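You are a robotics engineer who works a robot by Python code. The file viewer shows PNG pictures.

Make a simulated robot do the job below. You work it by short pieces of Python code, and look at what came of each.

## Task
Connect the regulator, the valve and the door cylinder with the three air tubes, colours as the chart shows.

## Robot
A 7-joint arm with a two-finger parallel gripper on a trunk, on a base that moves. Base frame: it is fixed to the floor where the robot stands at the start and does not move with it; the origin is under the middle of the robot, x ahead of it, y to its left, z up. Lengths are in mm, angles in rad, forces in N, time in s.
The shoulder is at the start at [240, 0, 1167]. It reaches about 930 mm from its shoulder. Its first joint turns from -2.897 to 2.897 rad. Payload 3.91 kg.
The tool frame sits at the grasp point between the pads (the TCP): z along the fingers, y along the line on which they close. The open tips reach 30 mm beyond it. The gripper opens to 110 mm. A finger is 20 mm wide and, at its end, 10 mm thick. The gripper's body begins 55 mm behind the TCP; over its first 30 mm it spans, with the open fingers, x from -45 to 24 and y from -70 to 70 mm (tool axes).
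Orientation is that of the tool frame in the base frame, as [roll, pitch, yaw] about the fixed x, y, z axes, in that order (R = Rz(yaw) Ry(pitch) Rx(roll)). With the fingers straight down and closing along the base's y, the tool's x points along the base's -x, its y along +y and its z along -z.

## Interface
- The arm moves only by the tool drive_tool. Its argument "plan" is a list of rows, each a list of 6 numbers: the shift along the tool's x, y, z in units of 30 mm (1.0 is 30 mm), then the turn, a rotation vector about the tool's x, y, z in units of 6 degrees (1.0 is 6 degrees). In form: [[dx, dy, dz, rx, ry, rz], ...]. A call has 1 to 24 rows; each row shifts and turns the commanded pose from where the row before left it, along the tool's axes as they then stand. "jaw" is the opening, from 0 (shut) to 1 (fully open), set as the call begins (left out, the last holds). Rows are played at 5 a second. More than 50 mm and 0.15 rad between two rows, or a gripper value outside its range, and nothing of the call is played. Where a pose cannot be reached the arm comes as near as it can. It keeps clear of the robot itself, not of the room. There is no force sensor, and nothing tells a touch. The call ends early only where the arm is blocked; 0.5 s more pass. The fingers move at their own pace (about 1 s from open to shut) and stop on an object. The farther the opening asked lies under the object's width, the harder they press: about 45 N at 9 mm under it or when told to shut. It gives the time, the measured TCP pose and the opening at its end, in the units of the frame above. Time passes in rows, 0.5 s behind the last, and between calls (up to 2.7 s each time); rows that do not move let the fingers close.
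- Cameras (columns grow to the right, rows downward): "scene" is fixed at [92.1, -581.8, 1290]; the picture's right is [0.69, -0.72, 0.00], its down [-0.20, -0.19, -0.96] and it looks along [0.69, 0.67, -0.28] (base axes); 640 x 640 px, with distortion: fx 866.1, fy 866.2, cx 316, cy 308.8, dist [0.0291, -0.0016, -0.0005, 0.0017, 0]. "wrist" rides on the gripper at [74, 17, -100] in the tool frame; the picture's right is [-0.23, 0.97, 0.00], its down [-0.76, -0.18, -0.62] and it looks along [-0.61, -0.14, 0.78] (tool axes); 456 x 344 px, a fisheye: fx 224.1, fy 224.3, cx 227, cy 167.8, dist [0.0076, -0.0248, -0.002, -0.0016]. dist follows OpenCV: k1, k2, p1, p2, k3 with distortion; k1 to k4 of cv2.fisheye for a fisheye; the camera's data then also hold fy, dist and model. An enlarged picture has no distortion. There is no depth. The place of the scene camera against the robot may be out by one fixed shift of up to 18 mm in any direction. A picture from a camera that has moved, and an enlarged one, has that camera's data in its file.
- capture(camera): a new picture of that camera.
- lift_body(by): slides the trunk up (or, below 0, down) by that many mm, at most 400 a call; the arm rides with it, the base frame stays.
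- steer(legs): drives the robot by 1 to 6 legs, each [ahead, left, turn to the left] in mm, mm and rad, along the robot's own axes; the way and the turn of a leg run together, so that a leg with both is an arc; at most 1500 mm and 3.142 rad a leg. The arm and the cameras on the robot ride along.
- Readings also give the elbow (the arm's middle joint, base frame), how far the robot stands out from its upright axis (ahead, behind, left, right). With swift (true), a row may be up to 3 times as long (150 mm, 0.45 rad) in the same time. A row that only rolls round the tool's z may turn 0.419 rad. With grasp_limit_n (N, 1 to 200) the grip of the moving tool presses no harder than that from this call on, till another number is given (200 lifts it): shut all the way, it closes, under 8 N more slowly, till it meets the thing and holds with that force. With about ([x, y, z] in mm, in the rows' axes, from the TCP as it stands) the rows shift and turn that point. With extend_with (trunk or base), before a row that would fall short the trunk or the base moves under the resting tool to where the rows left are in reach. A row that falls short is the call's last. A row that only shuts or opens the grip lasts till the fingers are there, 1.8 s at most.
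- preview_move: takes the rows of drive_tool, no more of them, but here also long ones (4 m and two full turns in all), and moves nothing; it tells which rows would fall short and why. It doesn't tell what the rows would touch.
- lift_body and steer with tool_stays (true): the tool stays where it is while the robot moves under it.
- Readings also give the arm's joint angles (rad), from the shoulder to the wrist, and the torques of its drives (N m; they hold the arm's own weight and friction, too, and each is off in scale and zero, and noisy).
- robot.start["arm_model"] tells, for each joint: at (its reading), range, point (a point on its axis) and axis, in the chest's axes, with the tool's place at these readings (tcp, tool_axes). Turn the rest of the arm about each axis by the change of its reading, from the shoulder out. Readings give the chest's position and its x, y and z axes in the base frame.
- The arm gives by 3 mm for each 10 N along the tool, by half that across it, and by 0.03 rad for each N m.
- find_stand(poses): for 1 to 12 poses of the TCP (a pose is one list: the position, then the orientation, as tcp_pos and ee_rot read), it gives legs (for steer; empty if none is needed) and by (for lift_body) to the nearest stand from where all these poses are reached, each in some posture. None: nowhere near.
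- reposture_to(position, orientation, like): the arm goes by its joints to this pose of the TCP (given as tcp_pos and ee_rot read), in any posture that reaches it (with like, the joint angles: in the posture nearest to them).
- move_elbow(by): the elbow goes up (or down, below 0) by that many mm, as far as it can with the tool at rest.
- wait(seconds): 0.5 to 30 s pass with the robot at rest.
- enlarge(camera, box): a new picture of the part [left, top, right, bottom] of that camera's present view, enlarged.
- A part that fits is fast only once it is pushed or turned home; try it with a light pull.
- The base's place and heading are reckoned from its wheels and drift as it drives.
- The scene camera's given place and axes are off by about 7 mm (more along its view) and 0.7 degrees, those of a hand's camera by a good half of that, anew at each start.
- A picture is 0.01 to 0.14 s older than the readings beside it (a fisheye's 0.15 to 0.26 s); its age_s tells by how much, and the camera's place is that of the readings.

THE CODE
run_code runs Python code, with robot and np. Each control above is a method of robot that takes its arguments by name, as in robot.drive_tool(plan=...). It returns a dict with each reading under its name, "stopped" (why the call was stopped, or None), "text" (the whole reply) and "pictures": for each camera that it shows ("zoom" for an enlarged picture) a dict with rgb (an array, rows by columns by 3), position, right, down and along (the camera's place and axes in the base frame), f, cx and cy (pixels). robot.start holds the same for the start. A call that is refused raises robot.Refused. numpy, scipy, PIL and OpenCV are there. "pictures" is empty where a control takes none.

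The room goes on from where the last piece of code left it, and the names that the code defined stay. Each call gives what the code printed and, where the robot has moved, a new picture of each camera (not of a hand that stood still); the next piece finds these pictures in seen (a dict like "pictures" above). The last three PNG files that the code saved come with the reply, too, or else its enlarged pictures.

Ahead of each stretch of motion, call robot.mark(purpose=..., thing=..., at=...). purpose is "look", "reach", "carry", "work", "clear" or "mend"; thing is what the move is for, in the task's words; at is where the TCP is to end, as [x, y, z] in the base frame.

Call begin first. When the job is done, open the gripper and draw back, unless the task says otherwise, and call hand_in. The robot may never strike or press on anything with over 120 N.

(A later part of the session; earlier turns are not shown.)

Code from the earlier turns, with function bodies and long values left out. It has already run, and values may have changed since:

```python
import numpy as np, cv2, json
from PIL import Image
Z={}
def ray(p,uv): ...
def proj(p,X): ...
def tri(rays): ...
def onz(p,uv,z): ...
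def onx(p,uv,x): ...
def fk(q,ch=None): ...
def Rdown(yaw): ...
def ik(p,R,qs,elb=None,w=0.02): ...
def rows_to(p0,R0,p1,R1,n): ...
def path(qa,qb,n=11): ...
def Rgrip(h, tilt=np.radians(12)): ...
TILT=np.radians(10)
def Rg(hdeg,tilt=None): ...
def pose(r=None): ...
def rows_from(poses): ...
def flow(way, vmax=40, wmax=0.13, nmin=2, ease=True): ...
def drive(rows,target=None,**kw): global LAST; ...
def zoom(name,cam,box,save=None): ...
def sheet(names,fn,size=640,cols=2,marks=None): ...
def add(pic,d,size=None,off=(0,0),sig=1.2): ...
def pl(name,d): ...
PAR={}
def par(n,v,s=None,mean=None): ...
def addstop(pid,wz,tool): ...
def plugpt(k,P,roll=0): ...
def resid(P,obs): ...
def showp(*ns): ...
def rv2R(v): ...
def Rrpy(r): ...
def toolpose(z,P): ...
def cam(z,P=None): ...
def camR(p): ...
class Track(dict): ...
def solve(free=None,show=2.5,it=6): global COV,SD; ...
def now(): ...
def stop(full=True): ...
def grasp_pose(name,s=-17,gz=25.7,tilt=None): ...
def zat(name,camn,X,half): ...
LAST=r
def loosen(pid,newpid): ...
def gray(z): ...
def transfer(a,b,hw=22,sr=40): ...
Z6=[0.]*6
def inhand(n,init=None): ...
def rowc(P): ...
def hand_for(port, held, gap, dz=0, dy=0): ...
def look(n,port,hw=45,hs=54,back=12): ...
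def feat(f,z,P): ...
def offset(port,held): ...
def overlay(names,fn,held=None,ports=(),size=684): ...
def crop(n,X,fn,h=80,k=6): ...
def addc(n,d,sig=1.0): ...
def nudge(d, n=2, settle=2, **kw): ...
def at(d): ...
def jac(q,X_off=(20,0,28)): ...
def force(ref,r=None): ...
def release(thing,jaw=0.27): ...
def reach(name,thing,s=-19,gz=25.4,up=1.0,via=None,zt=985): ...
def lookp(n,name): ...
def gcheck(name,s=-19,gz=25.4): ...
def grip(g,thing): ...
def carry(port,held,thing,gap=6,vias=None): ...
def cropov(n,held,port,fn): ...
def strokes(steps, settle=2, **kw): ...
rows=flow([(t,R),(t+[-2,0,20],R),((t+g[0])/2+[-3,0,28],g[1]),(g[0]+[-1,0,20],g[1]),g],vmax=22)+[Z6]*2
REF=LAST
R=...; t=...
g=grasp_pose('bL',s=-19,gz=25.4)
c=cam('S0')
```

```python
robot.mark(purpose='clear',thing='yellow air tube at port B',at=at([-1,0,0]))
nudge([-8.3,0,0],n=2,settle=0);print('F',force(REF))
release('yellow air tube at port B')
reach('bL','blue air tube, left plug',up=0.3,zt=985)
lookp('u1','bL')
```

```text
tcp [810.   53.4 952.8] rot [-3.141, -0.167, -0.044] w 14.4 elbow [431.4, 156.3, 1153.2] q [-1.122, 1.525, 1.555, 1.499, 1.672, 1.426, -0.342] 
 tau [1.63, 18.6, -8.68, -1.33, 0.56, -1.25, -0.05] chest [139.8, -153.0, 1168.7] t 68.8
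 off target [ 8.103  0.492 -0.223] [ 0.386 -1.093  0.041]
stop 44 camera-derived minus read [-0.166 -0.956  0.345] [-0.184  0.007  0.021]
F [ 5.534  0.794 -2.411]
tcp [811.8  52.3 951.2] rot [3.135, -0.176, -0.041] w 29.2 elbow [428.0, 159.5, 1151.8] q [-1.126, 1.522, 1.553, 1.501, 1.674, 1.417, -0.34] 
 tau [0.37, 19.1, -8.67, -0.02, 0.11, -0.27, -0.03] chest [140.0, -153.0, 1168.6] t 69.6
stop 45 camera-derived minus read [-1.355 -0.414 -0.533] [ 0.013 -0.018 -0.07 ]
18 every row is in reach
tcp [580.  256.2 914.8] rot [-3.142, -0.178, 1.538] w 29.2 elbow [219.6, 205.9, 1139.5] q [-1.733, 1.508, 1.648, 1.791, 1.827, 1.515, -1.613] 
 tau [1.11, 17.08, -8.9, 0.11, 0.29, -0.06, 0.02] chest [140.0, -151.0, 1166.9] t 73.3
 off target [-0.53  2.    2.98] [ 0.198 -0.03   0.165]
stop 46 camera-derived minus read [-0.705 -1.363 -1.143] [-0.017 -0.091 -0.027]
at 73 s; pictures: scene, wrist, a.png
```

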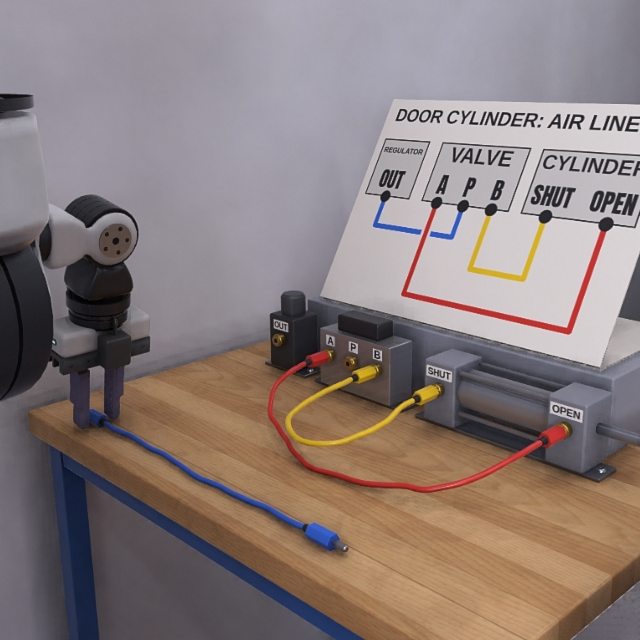

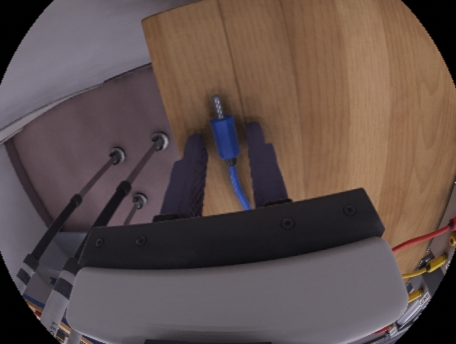

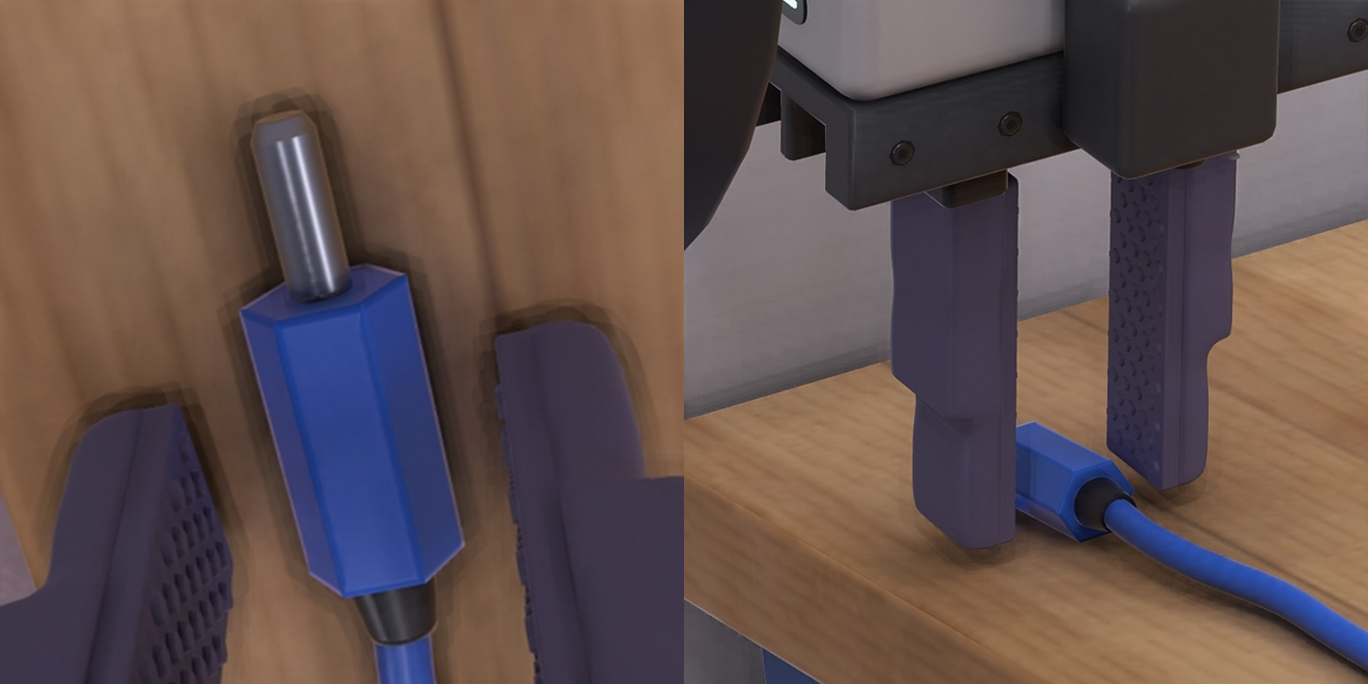

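```python
add('u1a',pl('bL',dict(f0=(240,309),f1=(275,324),f2=(360,308),f3=(405,274),f4=(367,263),b0=(310,573),b1=(343,597),b2=(425,585),b3=(465,544),tip=(279,118))),684,sig=1.5)
add('u1b',{'T:r-a':(902,153),'T:r-b':(1010,123),'T:r+a':(1358,29)},684,(684,0))
solve();g=gcheck('bL')
grip(g,'blue air tube, left plug')
lookp('u2','bL')
```

```text
rms 0.69 last step 0.0001
  big g2i rR:b3 [-4.57  -1.216]
  big n2a rH:tip [-0.43  -3.787]
plug base in tool [16.873  0.592 31.71 ] tip corner over bench 3.8135812623623906 shift [ 0.555 -1.244 -3.19 ] turn [-0.123  0.115 -0.123]
tcp [581.3 255.8 912.6] rot [-3.142, -0.178, 1.536] w 29.2 elbow [218.8, 207.3, 1139.0] q [-1.731, 1.504, 1.653, 1.792, 1.833, 1.513, -1.616] 
 tau [1.03, 17.27, -8.64, -0.69, 0.21, -0.01, -0.01] chest [140.1, -150.9, 1166.9] t 73.9
 off target [0.863 1.567 1.12 ] [ 0.198 -0.03   0.062]
tcp [581.4 255.8 912.6] rot [-3.141, -0.177, 1.532] w 14.3 elbow [218.8, 207.3, 1139.0] q [-1.731, 1.504, 1.653, 1.792, 1.833, 1.511, -1.611] 
 tau [0.79, 17.36, -9.18, -0.4, 0.18, -0.04, 0.02] chest [140.0, -151.0, 1166.9] t 74.9
stop 48 camera-derived minus read [-1.24  -2.236 -1.245] [ 0.068 -0.07  -0.196]
at 75 s; pictures: scene, wrist, a.png
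```

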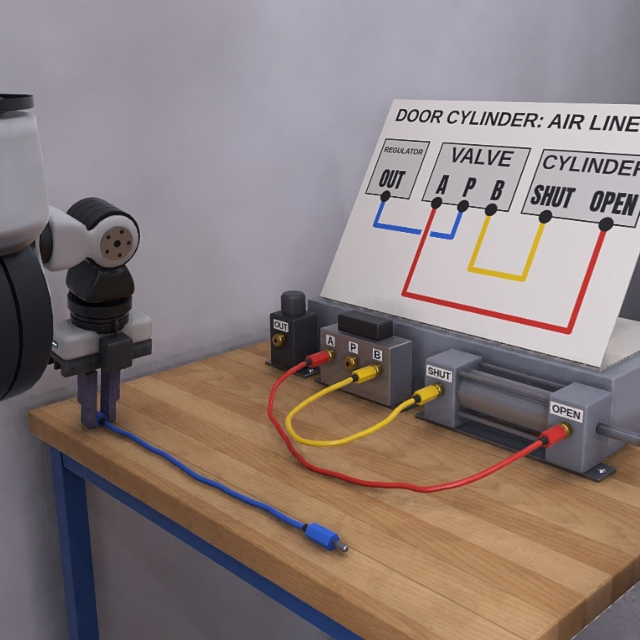

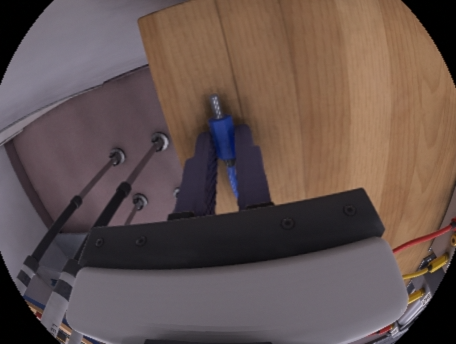

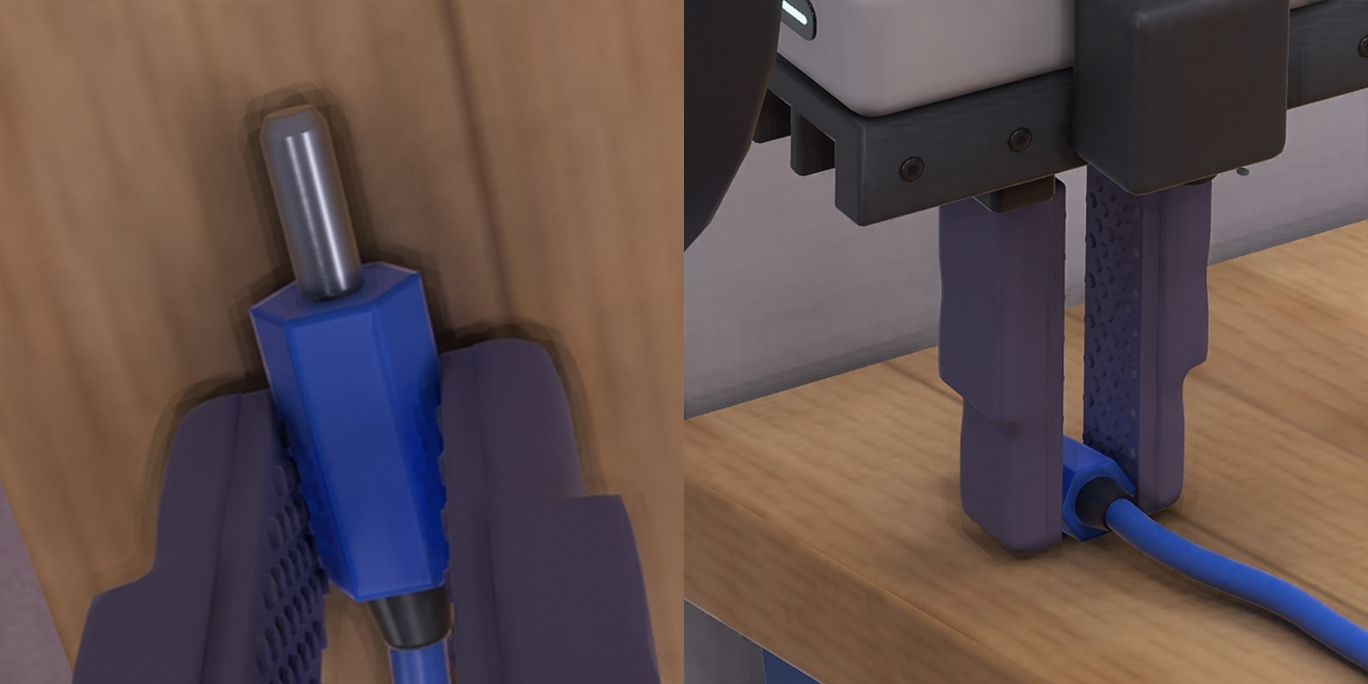

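```python
inhand('bK')
add('u2a',pl('bK',dict(f0=(250,309),f1=(286,324),f2=(374,306),f3=(419,272),f4=(379,260),b1=(357,601),b2=(441,587),tip=(289,111))),684,sig=1.5)
add('u2b',{'T:r-a':(911,168),'T:r-b':(1020,139),'bK:b2':(1112,461),'bK:b1':(1074,474),'bK:b5':(1081,541)},684,(684,0),sig=1.5)
solve();showp('bK')
carry('OUT','bK','blue air tube to the OUT port',gap=5,vias=[(np.array([690,243,958.]),Rg(50))])
look('v1','OUT',hw=38,back=10);crop('v1b',PAR['OUT']-[3,0,0],'b.png')
```

```text
rms 0.68 last step 0.0003
  big g2i rR:b3 [-4.571 -1.2  ]
  big n2a rH:tip [-0.438 -3.833]
bK [18.804  0.062 28.687 -0.004 -0.156  0.002] +- [0.239 0.119 0.588 0.014 0.015 0.005]
17 every row is in reach
tcp [795.4 230.2 953.1] rot [-3.138, -0.155, -0.035] w 14.3 elbow [405.0, 166.0, 1156.1] q [-1.192, 1.538, 1.55, 1.115, 1.595, 1.419, 0.11] 
 tau [0.17, 22.89, -7.53, -0.44, -0.01, -0.3, -0.04] chest [140.0, -150.9, 1166.9] t 78.4
 off target [-0.471  1.544  0.305] [0.204 0.04  0.23 ]
stop 49 camera-derived minus read [-0.269 -1.71  -0.598] [-0.077 -0.008 -0.172]
at 79 s; pictures: scene, wrist, a.png, b.png
```

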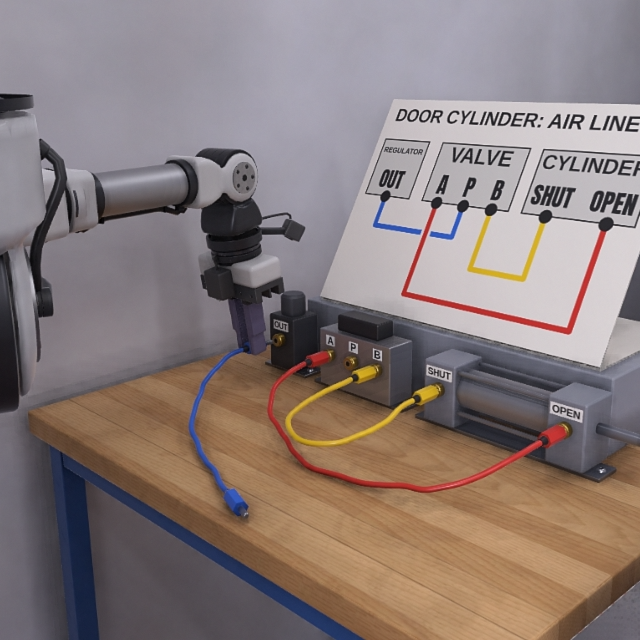

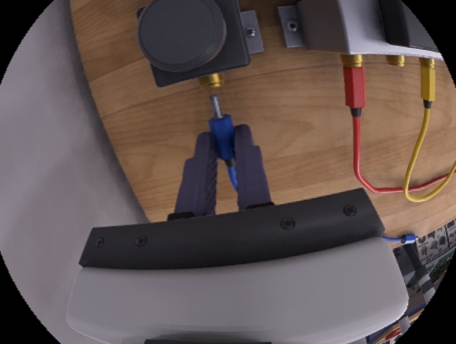

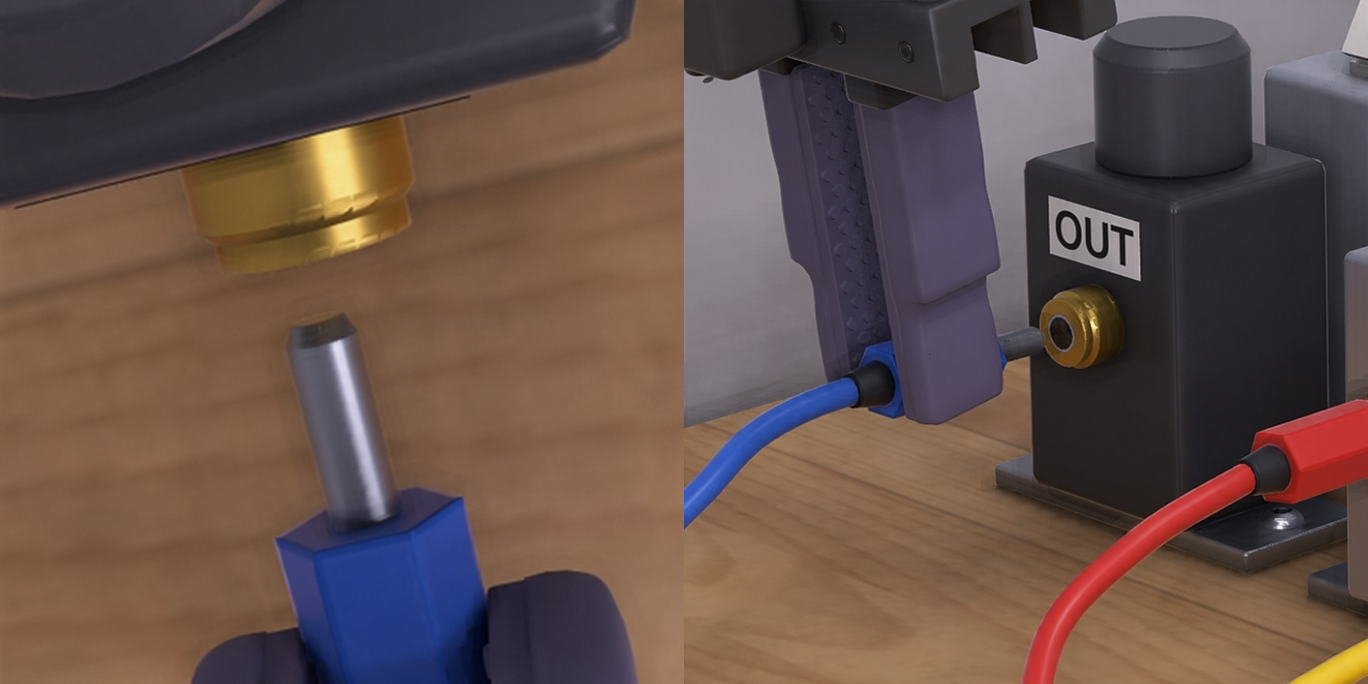

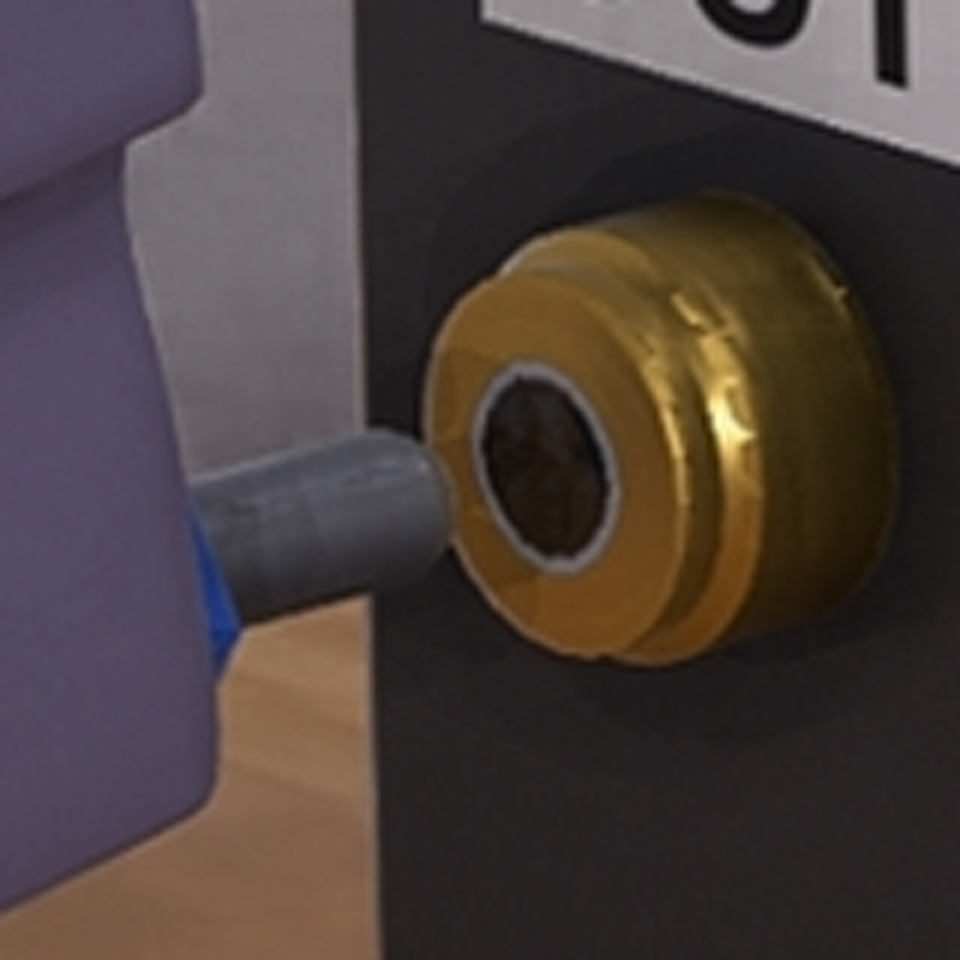

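```python
inhand('bK2',PAR['bK'].copy())
addc('v1b',{'bK2:tip':(416,499),'OUT':(546,468)})
add('v1b',{'T:r+a':(906,50),'T:r+b':(839,33)},684,(684,0))
add('v1b',{'bK2:b1':(869,346),'bK2:b4':(893,418)},684,(684,0),sig=2.5)
add('v1a',{'OUT':(317,251),'bK2:tip':(316,319),'bK2:f0':(274,540),'bK2:f1':(313,555),'bK2:f2':(413,534),'bK2:f3':(462,498),'bK2:f4':(418,487)},684,sig=1.5)
solve();showp('bK','bK2','OUT','st49')
o=offset('OUT','bK2')
assert np.abs(o[1:]).max()<3 and -8<o[0]<-3
d=[-o[0]-0.8,-o[1]*0.85,-o[2]]
robot.mark(purpose='work',thing='push the blue air tube into the OUT port',at=at(d))
nudge(d,n=1)
look('v2','OUT',hw=38,back=8);crop('v2b',PAR['OUT'],'b.png')
```

```text
rms 0.68 last step 0.0002
  big g2i rR:b3 [-4.581 -1.209]
  big n2a rH:tip [-0.441 -3.866]
bK [18.797  0.055 28.699 -0.003 -0.156  0.002] +- [0.239 0.119 0.586 0.014 0.015 0.005]
bK2 [18.629 -0.216 28.923  0.013 -0.178 -0.01 ] +- [0.161 0.11  0.487 0.015 0.009 0.008]
OUT [839.724 226.777 927.349] +- [0.294 0.306 0.464]
st49 [ 0.619 -0.024  0.178 -0.     0.     0.   ] +- [0.285 0.306 0.271 0.002 0.002 0.002]
tip - mouth (along,left,up) [-5.044  1.392 -0.447]  axis yaw,pitch-up deg [ 0.808 -1.332]
tcp [798.9 228.8 953. ] rot [-3.138, -0.155, -0.034] w 14.3 elbow [411.2, 168.2, 1153.2] q [-1.176, 1.538, 1.55, 1.096, 1.595, 1.419, 0.113] 
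 tau [0.25, 23.13, -7.52, -0.3, -0.02, -0.28, -0.01] chest [140.0, -150.9, 1166.9] t 79.2
 off target [-1.178  0.833 -0.426] [ 0.05  -0.016  0.126]
stop 50 camera-derived minus read [ 0.111 -1.754  0.705] [-0.039 -0.018 -0.111]
at 79 s; pictures: scene, wrist, a.png, b.png
```

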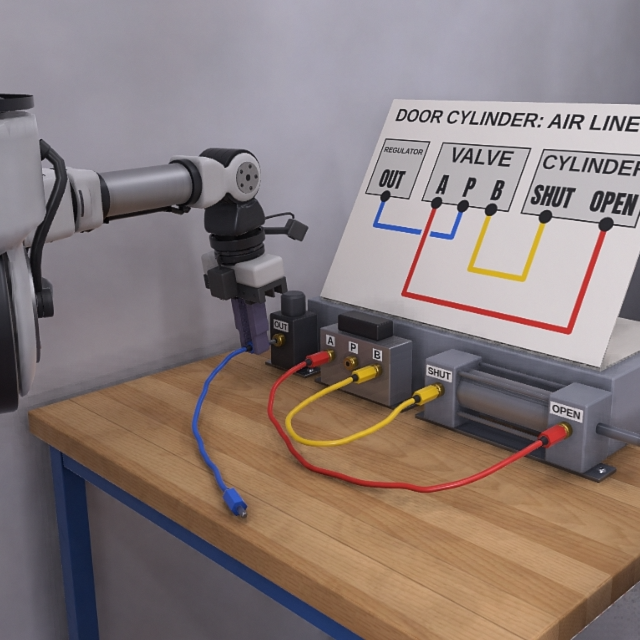

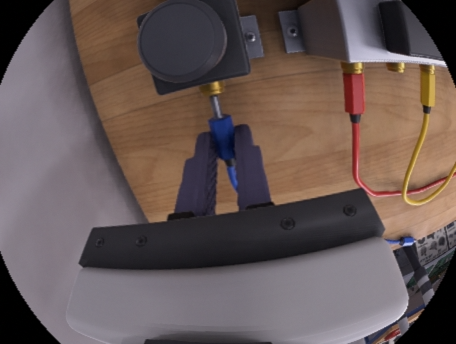

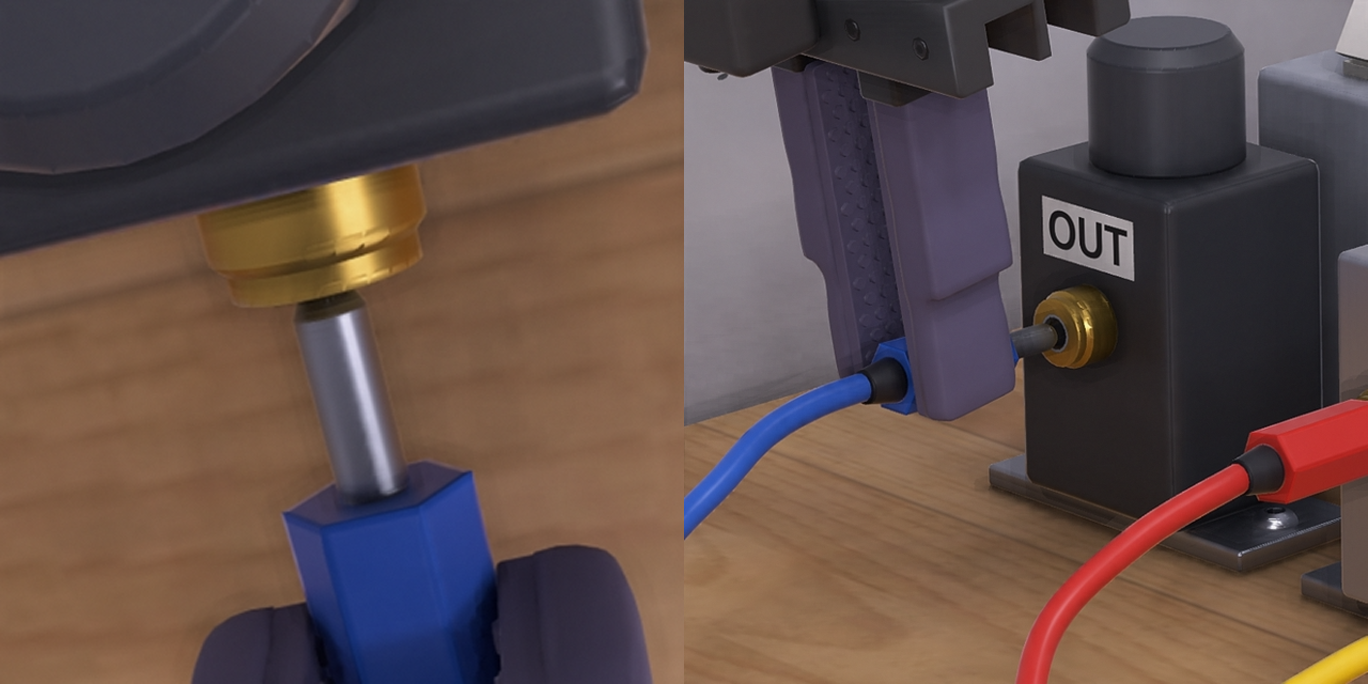

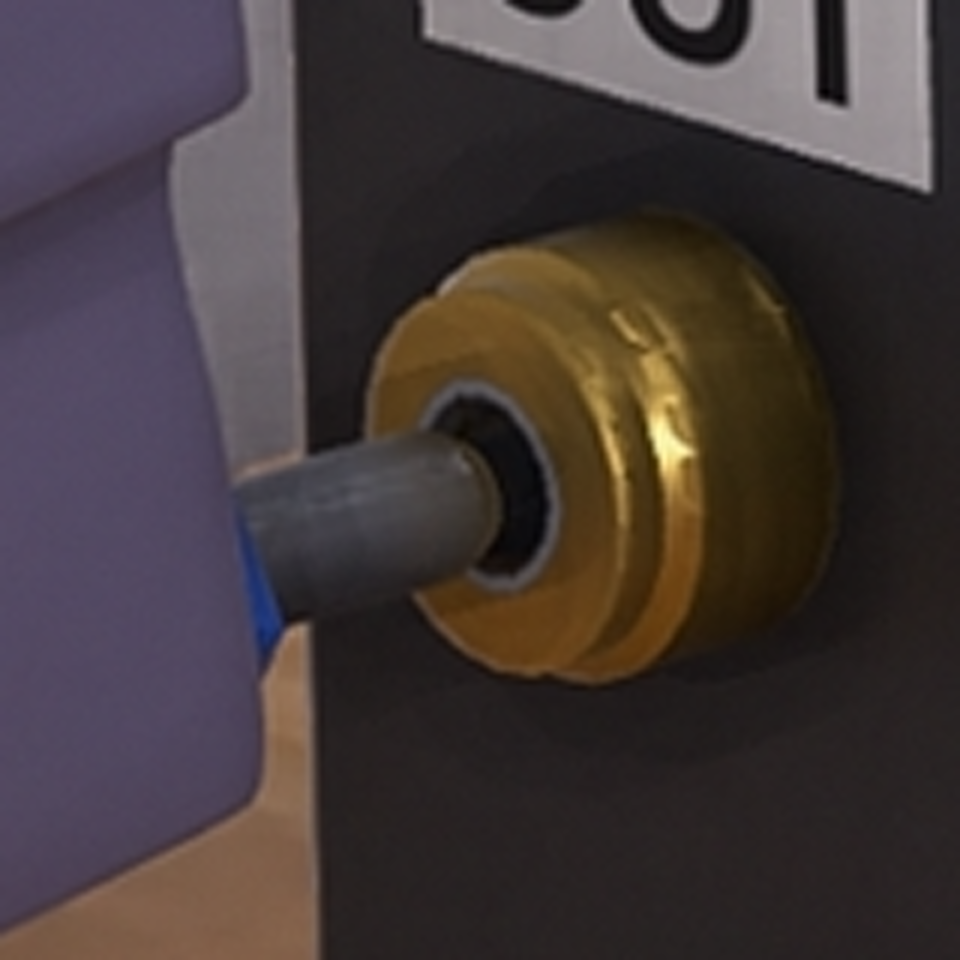

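```python
REF=LAST
def push(held,d,n=7,pitch=0.,yaw=0.):
    t,R=now();v=PAR[held];tip=v[:3]+Rrpy(v[3:])[:,0]*PAR['dims'][2];F=Rrpy([0,0,PAR['row'][2]])
    T0=t+R@tip;ps=[(t,R)]
    for i in range(1,n+1):
        k=min(1,i/2);Ri=rv2R(F@np.radians([0,-pitch,yaw])*k)@R
        Ti=T0+F@np.array([d[0]*i/n,d[1]*min(1,i),d[2]*min(1,i)]);ps.append((Ti-Ri@tip,Ri))
    drive(rows_from(ps)+[Z6]*2,ps[-1]);stop()
robot.mark(purpose='work',thing='push the blue air tube home in the OUT port',at=at([16.8,0,0]))
push('bK2',[24,-0.3,0.4],pitch=1.1,yaw=-0.5);print('F',force(REF))
look('v3','OUT',hw=38,back=8)
```

```text
tcp [817.2 227.6 952.9] rot [3.14, -0.16, -0.045] w 14.3 elbow [432.8, 153.5, 1155.3] q [-1.112, 1.536, 1.545, 0.995, 1.588, 1.419, 0.161] 
 tau [6.54, 24.15, -9.24, -0.68, 0.33, -3.95, -0.05] chest [137.4, -151.2, 1166.4] t 81.1
 off target [-5.241  0.582 -0.101] [-0.236  0.834 -0.124]
stop 51 camera-derived minus read [-1.184 -1.184  1.189] [-0.127  0.072 -0.17 ]
F [16.957  3.896 -3.48 ]
at 81 s; pictures: scene, wrist, a.png
```

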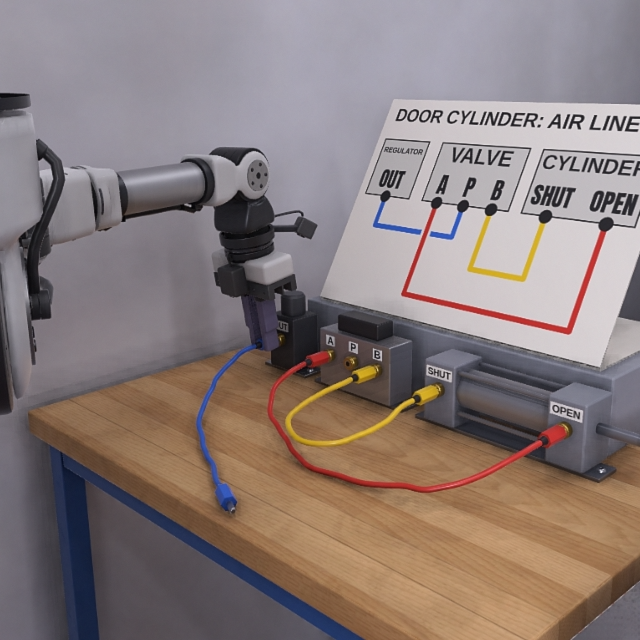

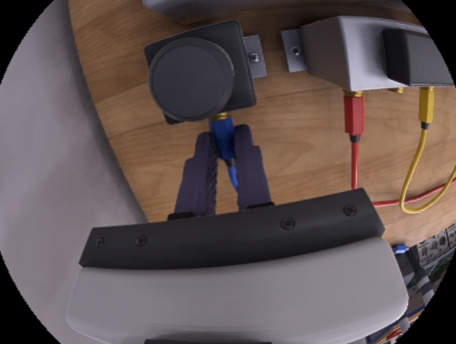

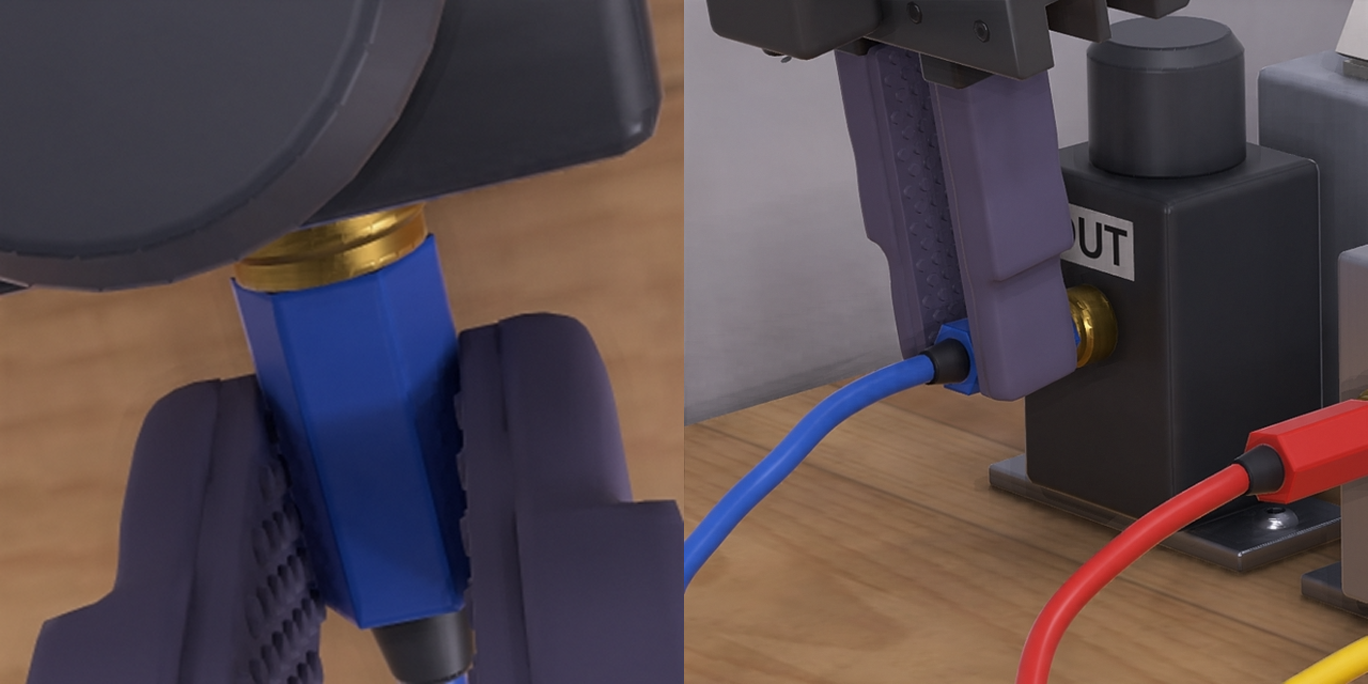

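```python
robot.mark(purpose='work',thing='light pull on the blue air tube at OUT',at=at([-1,0,0]))
nudge([-9.0,0,0],n=2);print('F',force(REF))
look('v4','OUT',hw=38,back=8)
zoom('br2','scene',[172,440,280,548]);sheet(['br2'],'b.png',size=1280,cols=1)
```

```text
tcp [816.3 227.8 952.4] rot [-3.137, -0.181, -0.046] w 14.3 elbow [426.2, 160.2, 1153.7] q [-1.138, 1.534, 1.545, 1.038, 1.595, 1.396, 0.141] 
 tau [0.39, 20.36, -6.01, -0.66, -0.14, 0.53, 0.11] chest [139.4, -152.0, 1167.1] t 82.0
 off target [ 8.685  0.43  -1.094] [ 0.357 -1.254  0.088]
stop 52 camera-derived minus read [-0.661 -1.711  0.161] [-0.201  0.148  0.085]
F [-2.359 -0.849 -3.691]
at 82 s; pictures: scene, wrist, a.png, b.png
```

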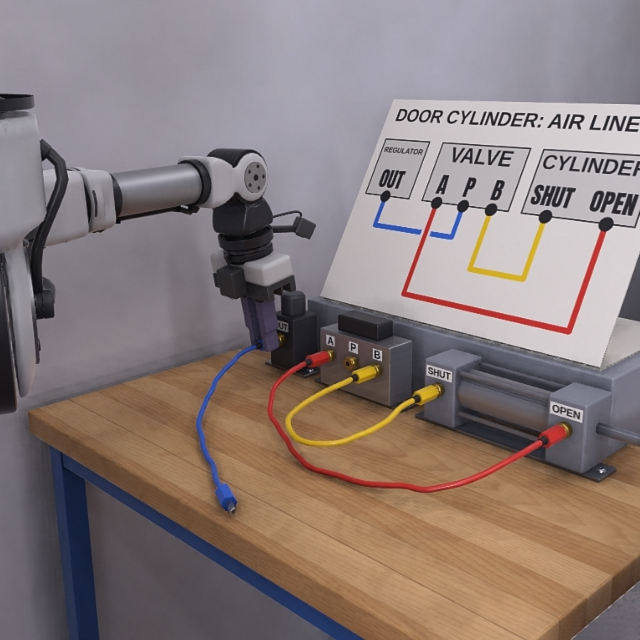

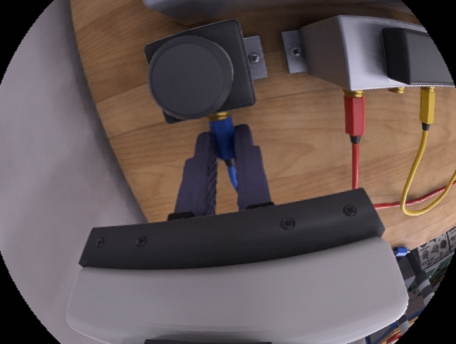

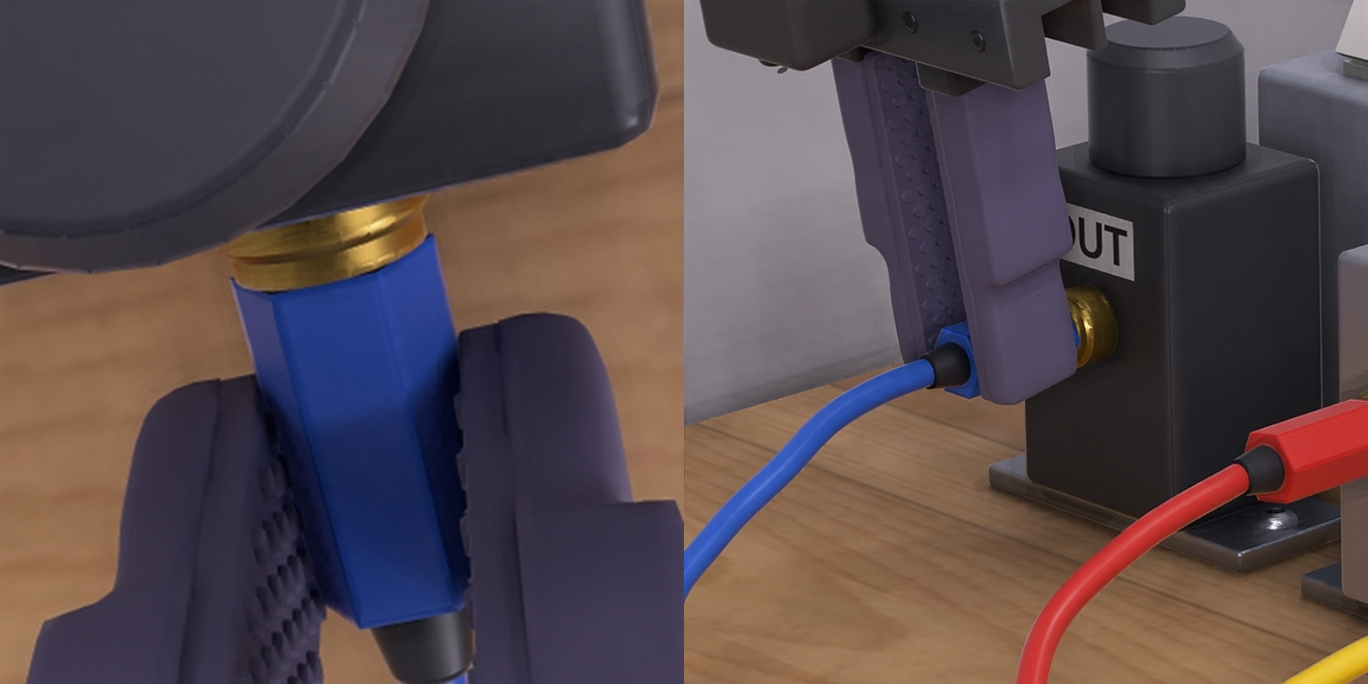

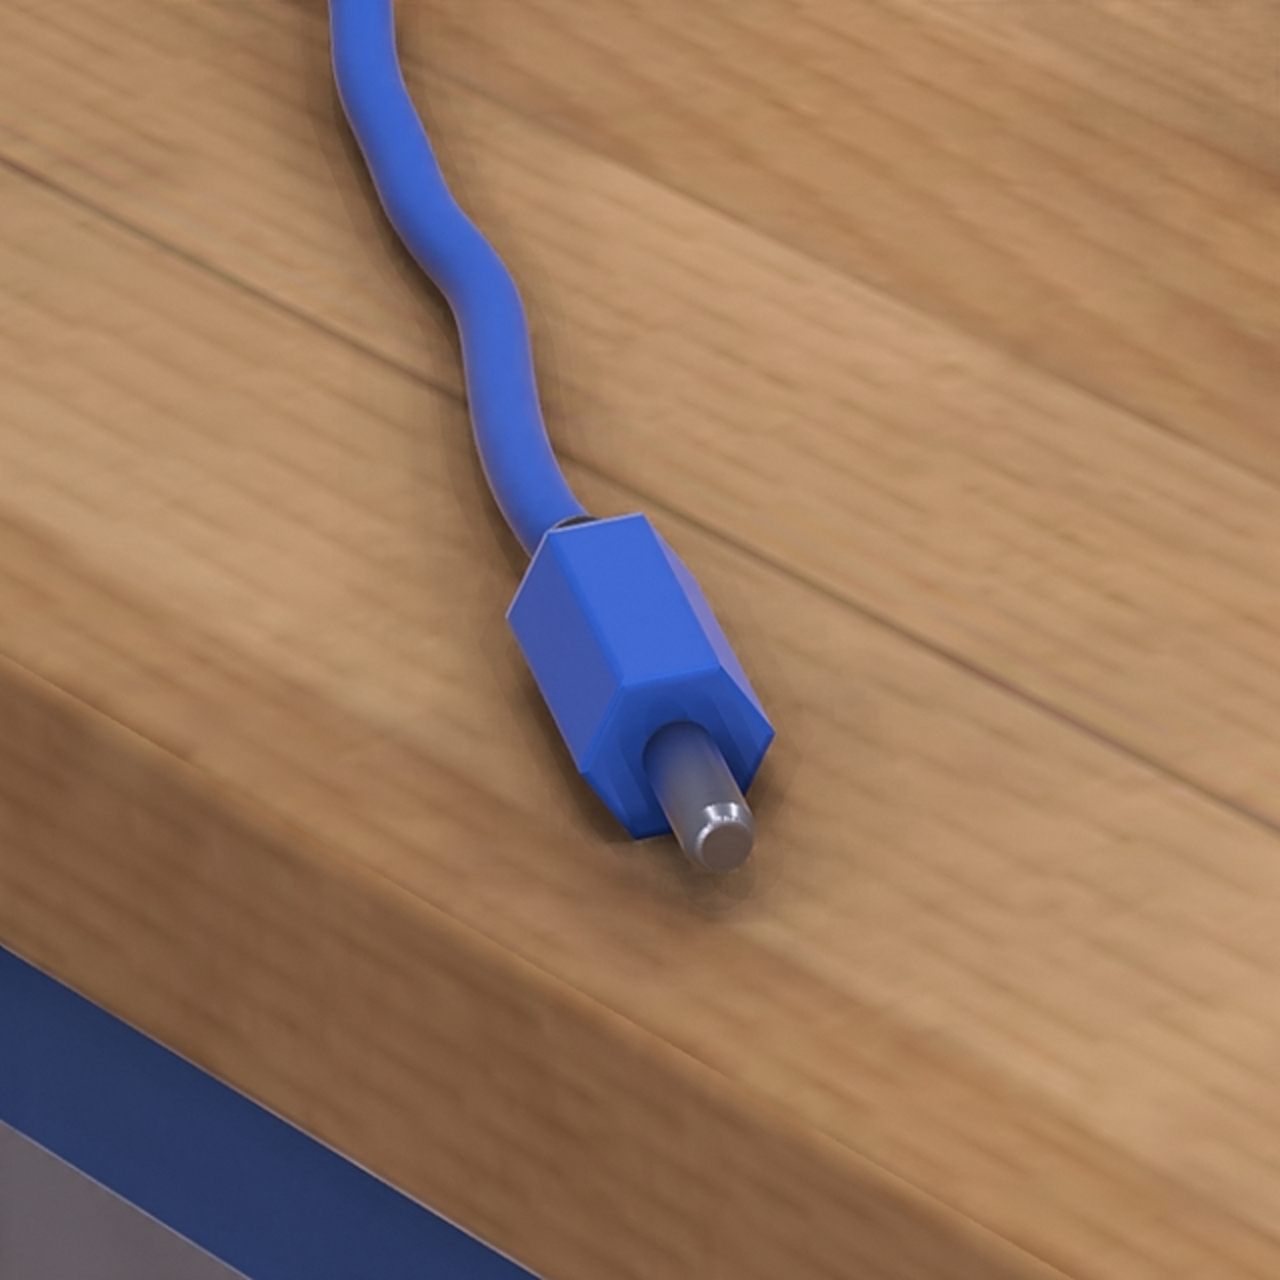

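```python
par('bR2',[545,-15,0,-2.1,0],[80,80,.3,1,.01])
add('br2',pl('bR2',dict(f1=(723,667),f2=(623,686),f3=(581,771),f4=(635,839),f0=(774,733),b1=(643,514),b2=(548,531),b3=(506,616),tip=(725,846))),1280,sig=1.5)
solve();showp('bR2');print(np.degrees(PAR['bR2'][3]))
release('blue air tube at OUT')
reach('bR2','blue air tube, right plug',up=0.0,zt=990)
lookp('x1','bR2')
```

```text
rms 0.67 last step 0.0002
  big g2i rR:b3 [-4.592 -1.215]
  big n2a rH:tip [-0.438 -3.864]
bR2 [551.241 -10.793  -0.014  -2.048  -0.003] +- [0.479 0.568 0.299 0.005 0.005]
-117.36431308354283
tcp [815.4 227.6 952.6] rot [3.139, -0.174, -0.045] w 29.3 elbow [426.2, 160.2, 1153.7] q [-1.136, 1.532, 1.543, 1.031, 1.59, 1.401, 0.147] 
 tau [1.39, 23.9, -7.49, -0.64, -0.12, -0.12, 0.06] chest [139.2, -152.0, 1167.1] t 82.8
stop 53 camera-derived minus read [-0.113 -1.334 -1.791] [-0.047 -0.032  0.068]
21 every row is in reach
tcp [560.9  11.4 911. ] rot [-3.14, -0.17, -2.051] w 29.3 elbow [255.8, 206.8, 1110.3] q [-1.634, 1.412, 1.653, 2.189, 1.578, 1.581, 1.484] 
 tau [0.6, 13.95, -7.31, 0.6, -0.27, 0.01, 0.0] chest [139.1, -151.8, 1170.5] t 87.1
 off target [-1.101  1.401 -0.464] [ 0.189 -0.199 -0.134]
stop 54 camera-derived minus read [ 0.257 -1.592  0.041] [-0.083  0.066  0.016]
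at 87 s; pictures: scene, wrist, a.png
```

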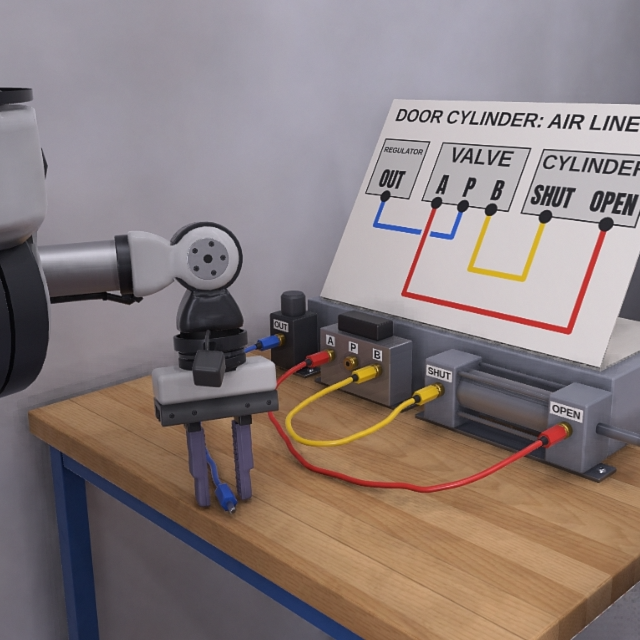

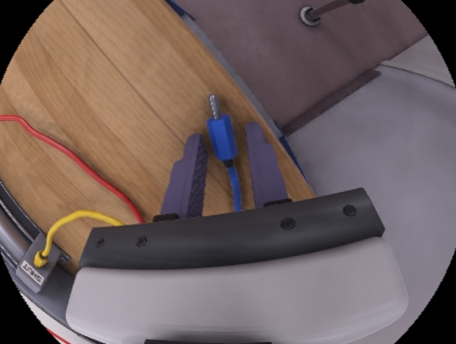

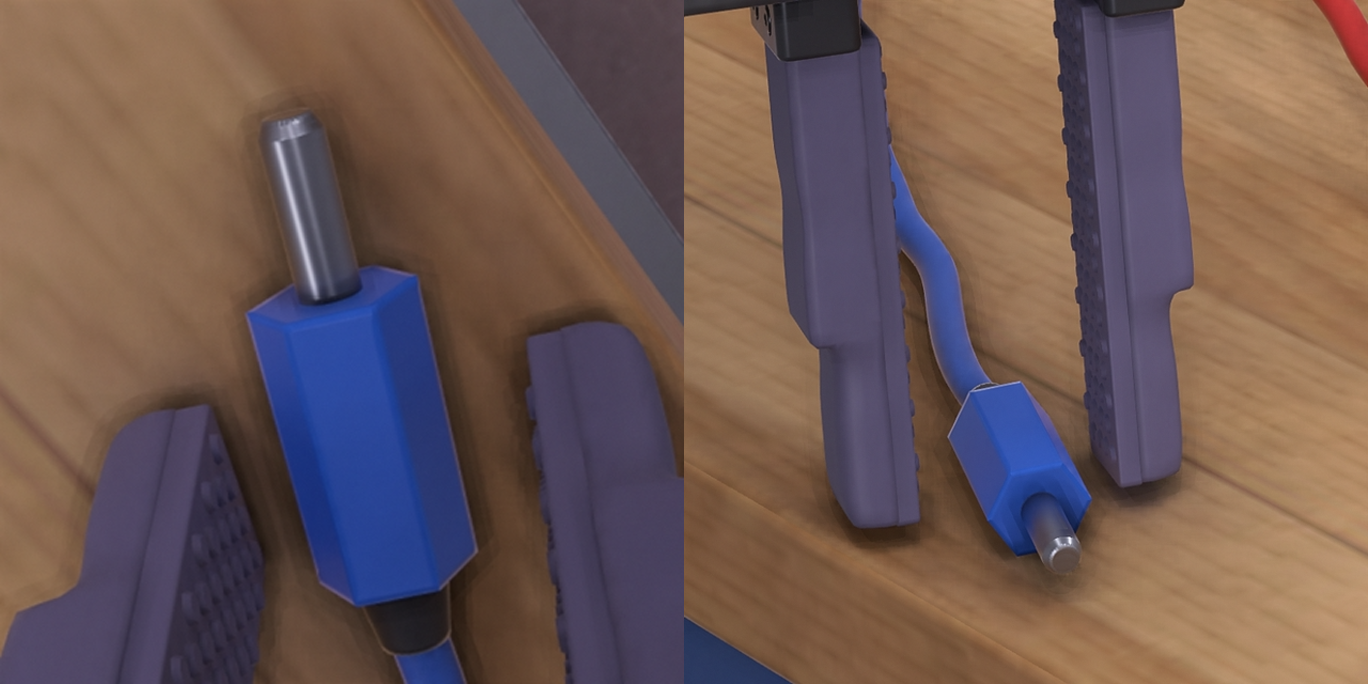

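```python
add('x1a',pl('bR2',dict(f0=(246,314),f1=(285,330),f2=(374,311),f3=(417,275),f4=(377,265),b0=(320,582),b1=(357,606),b2=(440,590),b3=(480,551),tip=(288,116))),684,sig=1.5)
solve();g=gcheck('bR2')
t,R=now();d=g[0]-t
if abs(d[2])<1.2 and np.linalg.norm(d)<2.5: g=(t,R)
grip(g,'blue air tube, right plug')
lookp('x2','bR2');zat('x2c','scene',now()[0]+[-10,-15,55],60);sheet(['x2c'],'b.png',size=960,cols=1)
```

```text
rms 0.67 last step 0.0002
  big g2i rR:b3 [-4.586 -1.233]
  big n2a rH:tip [-0.442 -3.881]
plug base in tool [18.798 -0.898 28.21 ] tip corner over bench 0.2166944015164063 shift [ 0.861 -0.341  0.435] turn [-0.173  0.149 -0.002]
tcp [560.7  11.5 911. ] rot [-3.141, -0.17, -2.051] w 14.4 elbow [255.8, 206.8, 1110.3] q [-1.634, 1.412, 1.653, 2.189, 1.578, 1.581, 1.484] 
 tau [0.63, 13.1, -6.8, 0.22, -0.12, -0.04, 0.05] chest [138.9, -151.7, 1170.4] t 88.1
stop 55 camera-derived minus read [ 0.226 -1.532  0.052] [-0.076  0.034  0.02 ]
at 88 s; pictures: scene, wrist, a.png, b.png
```

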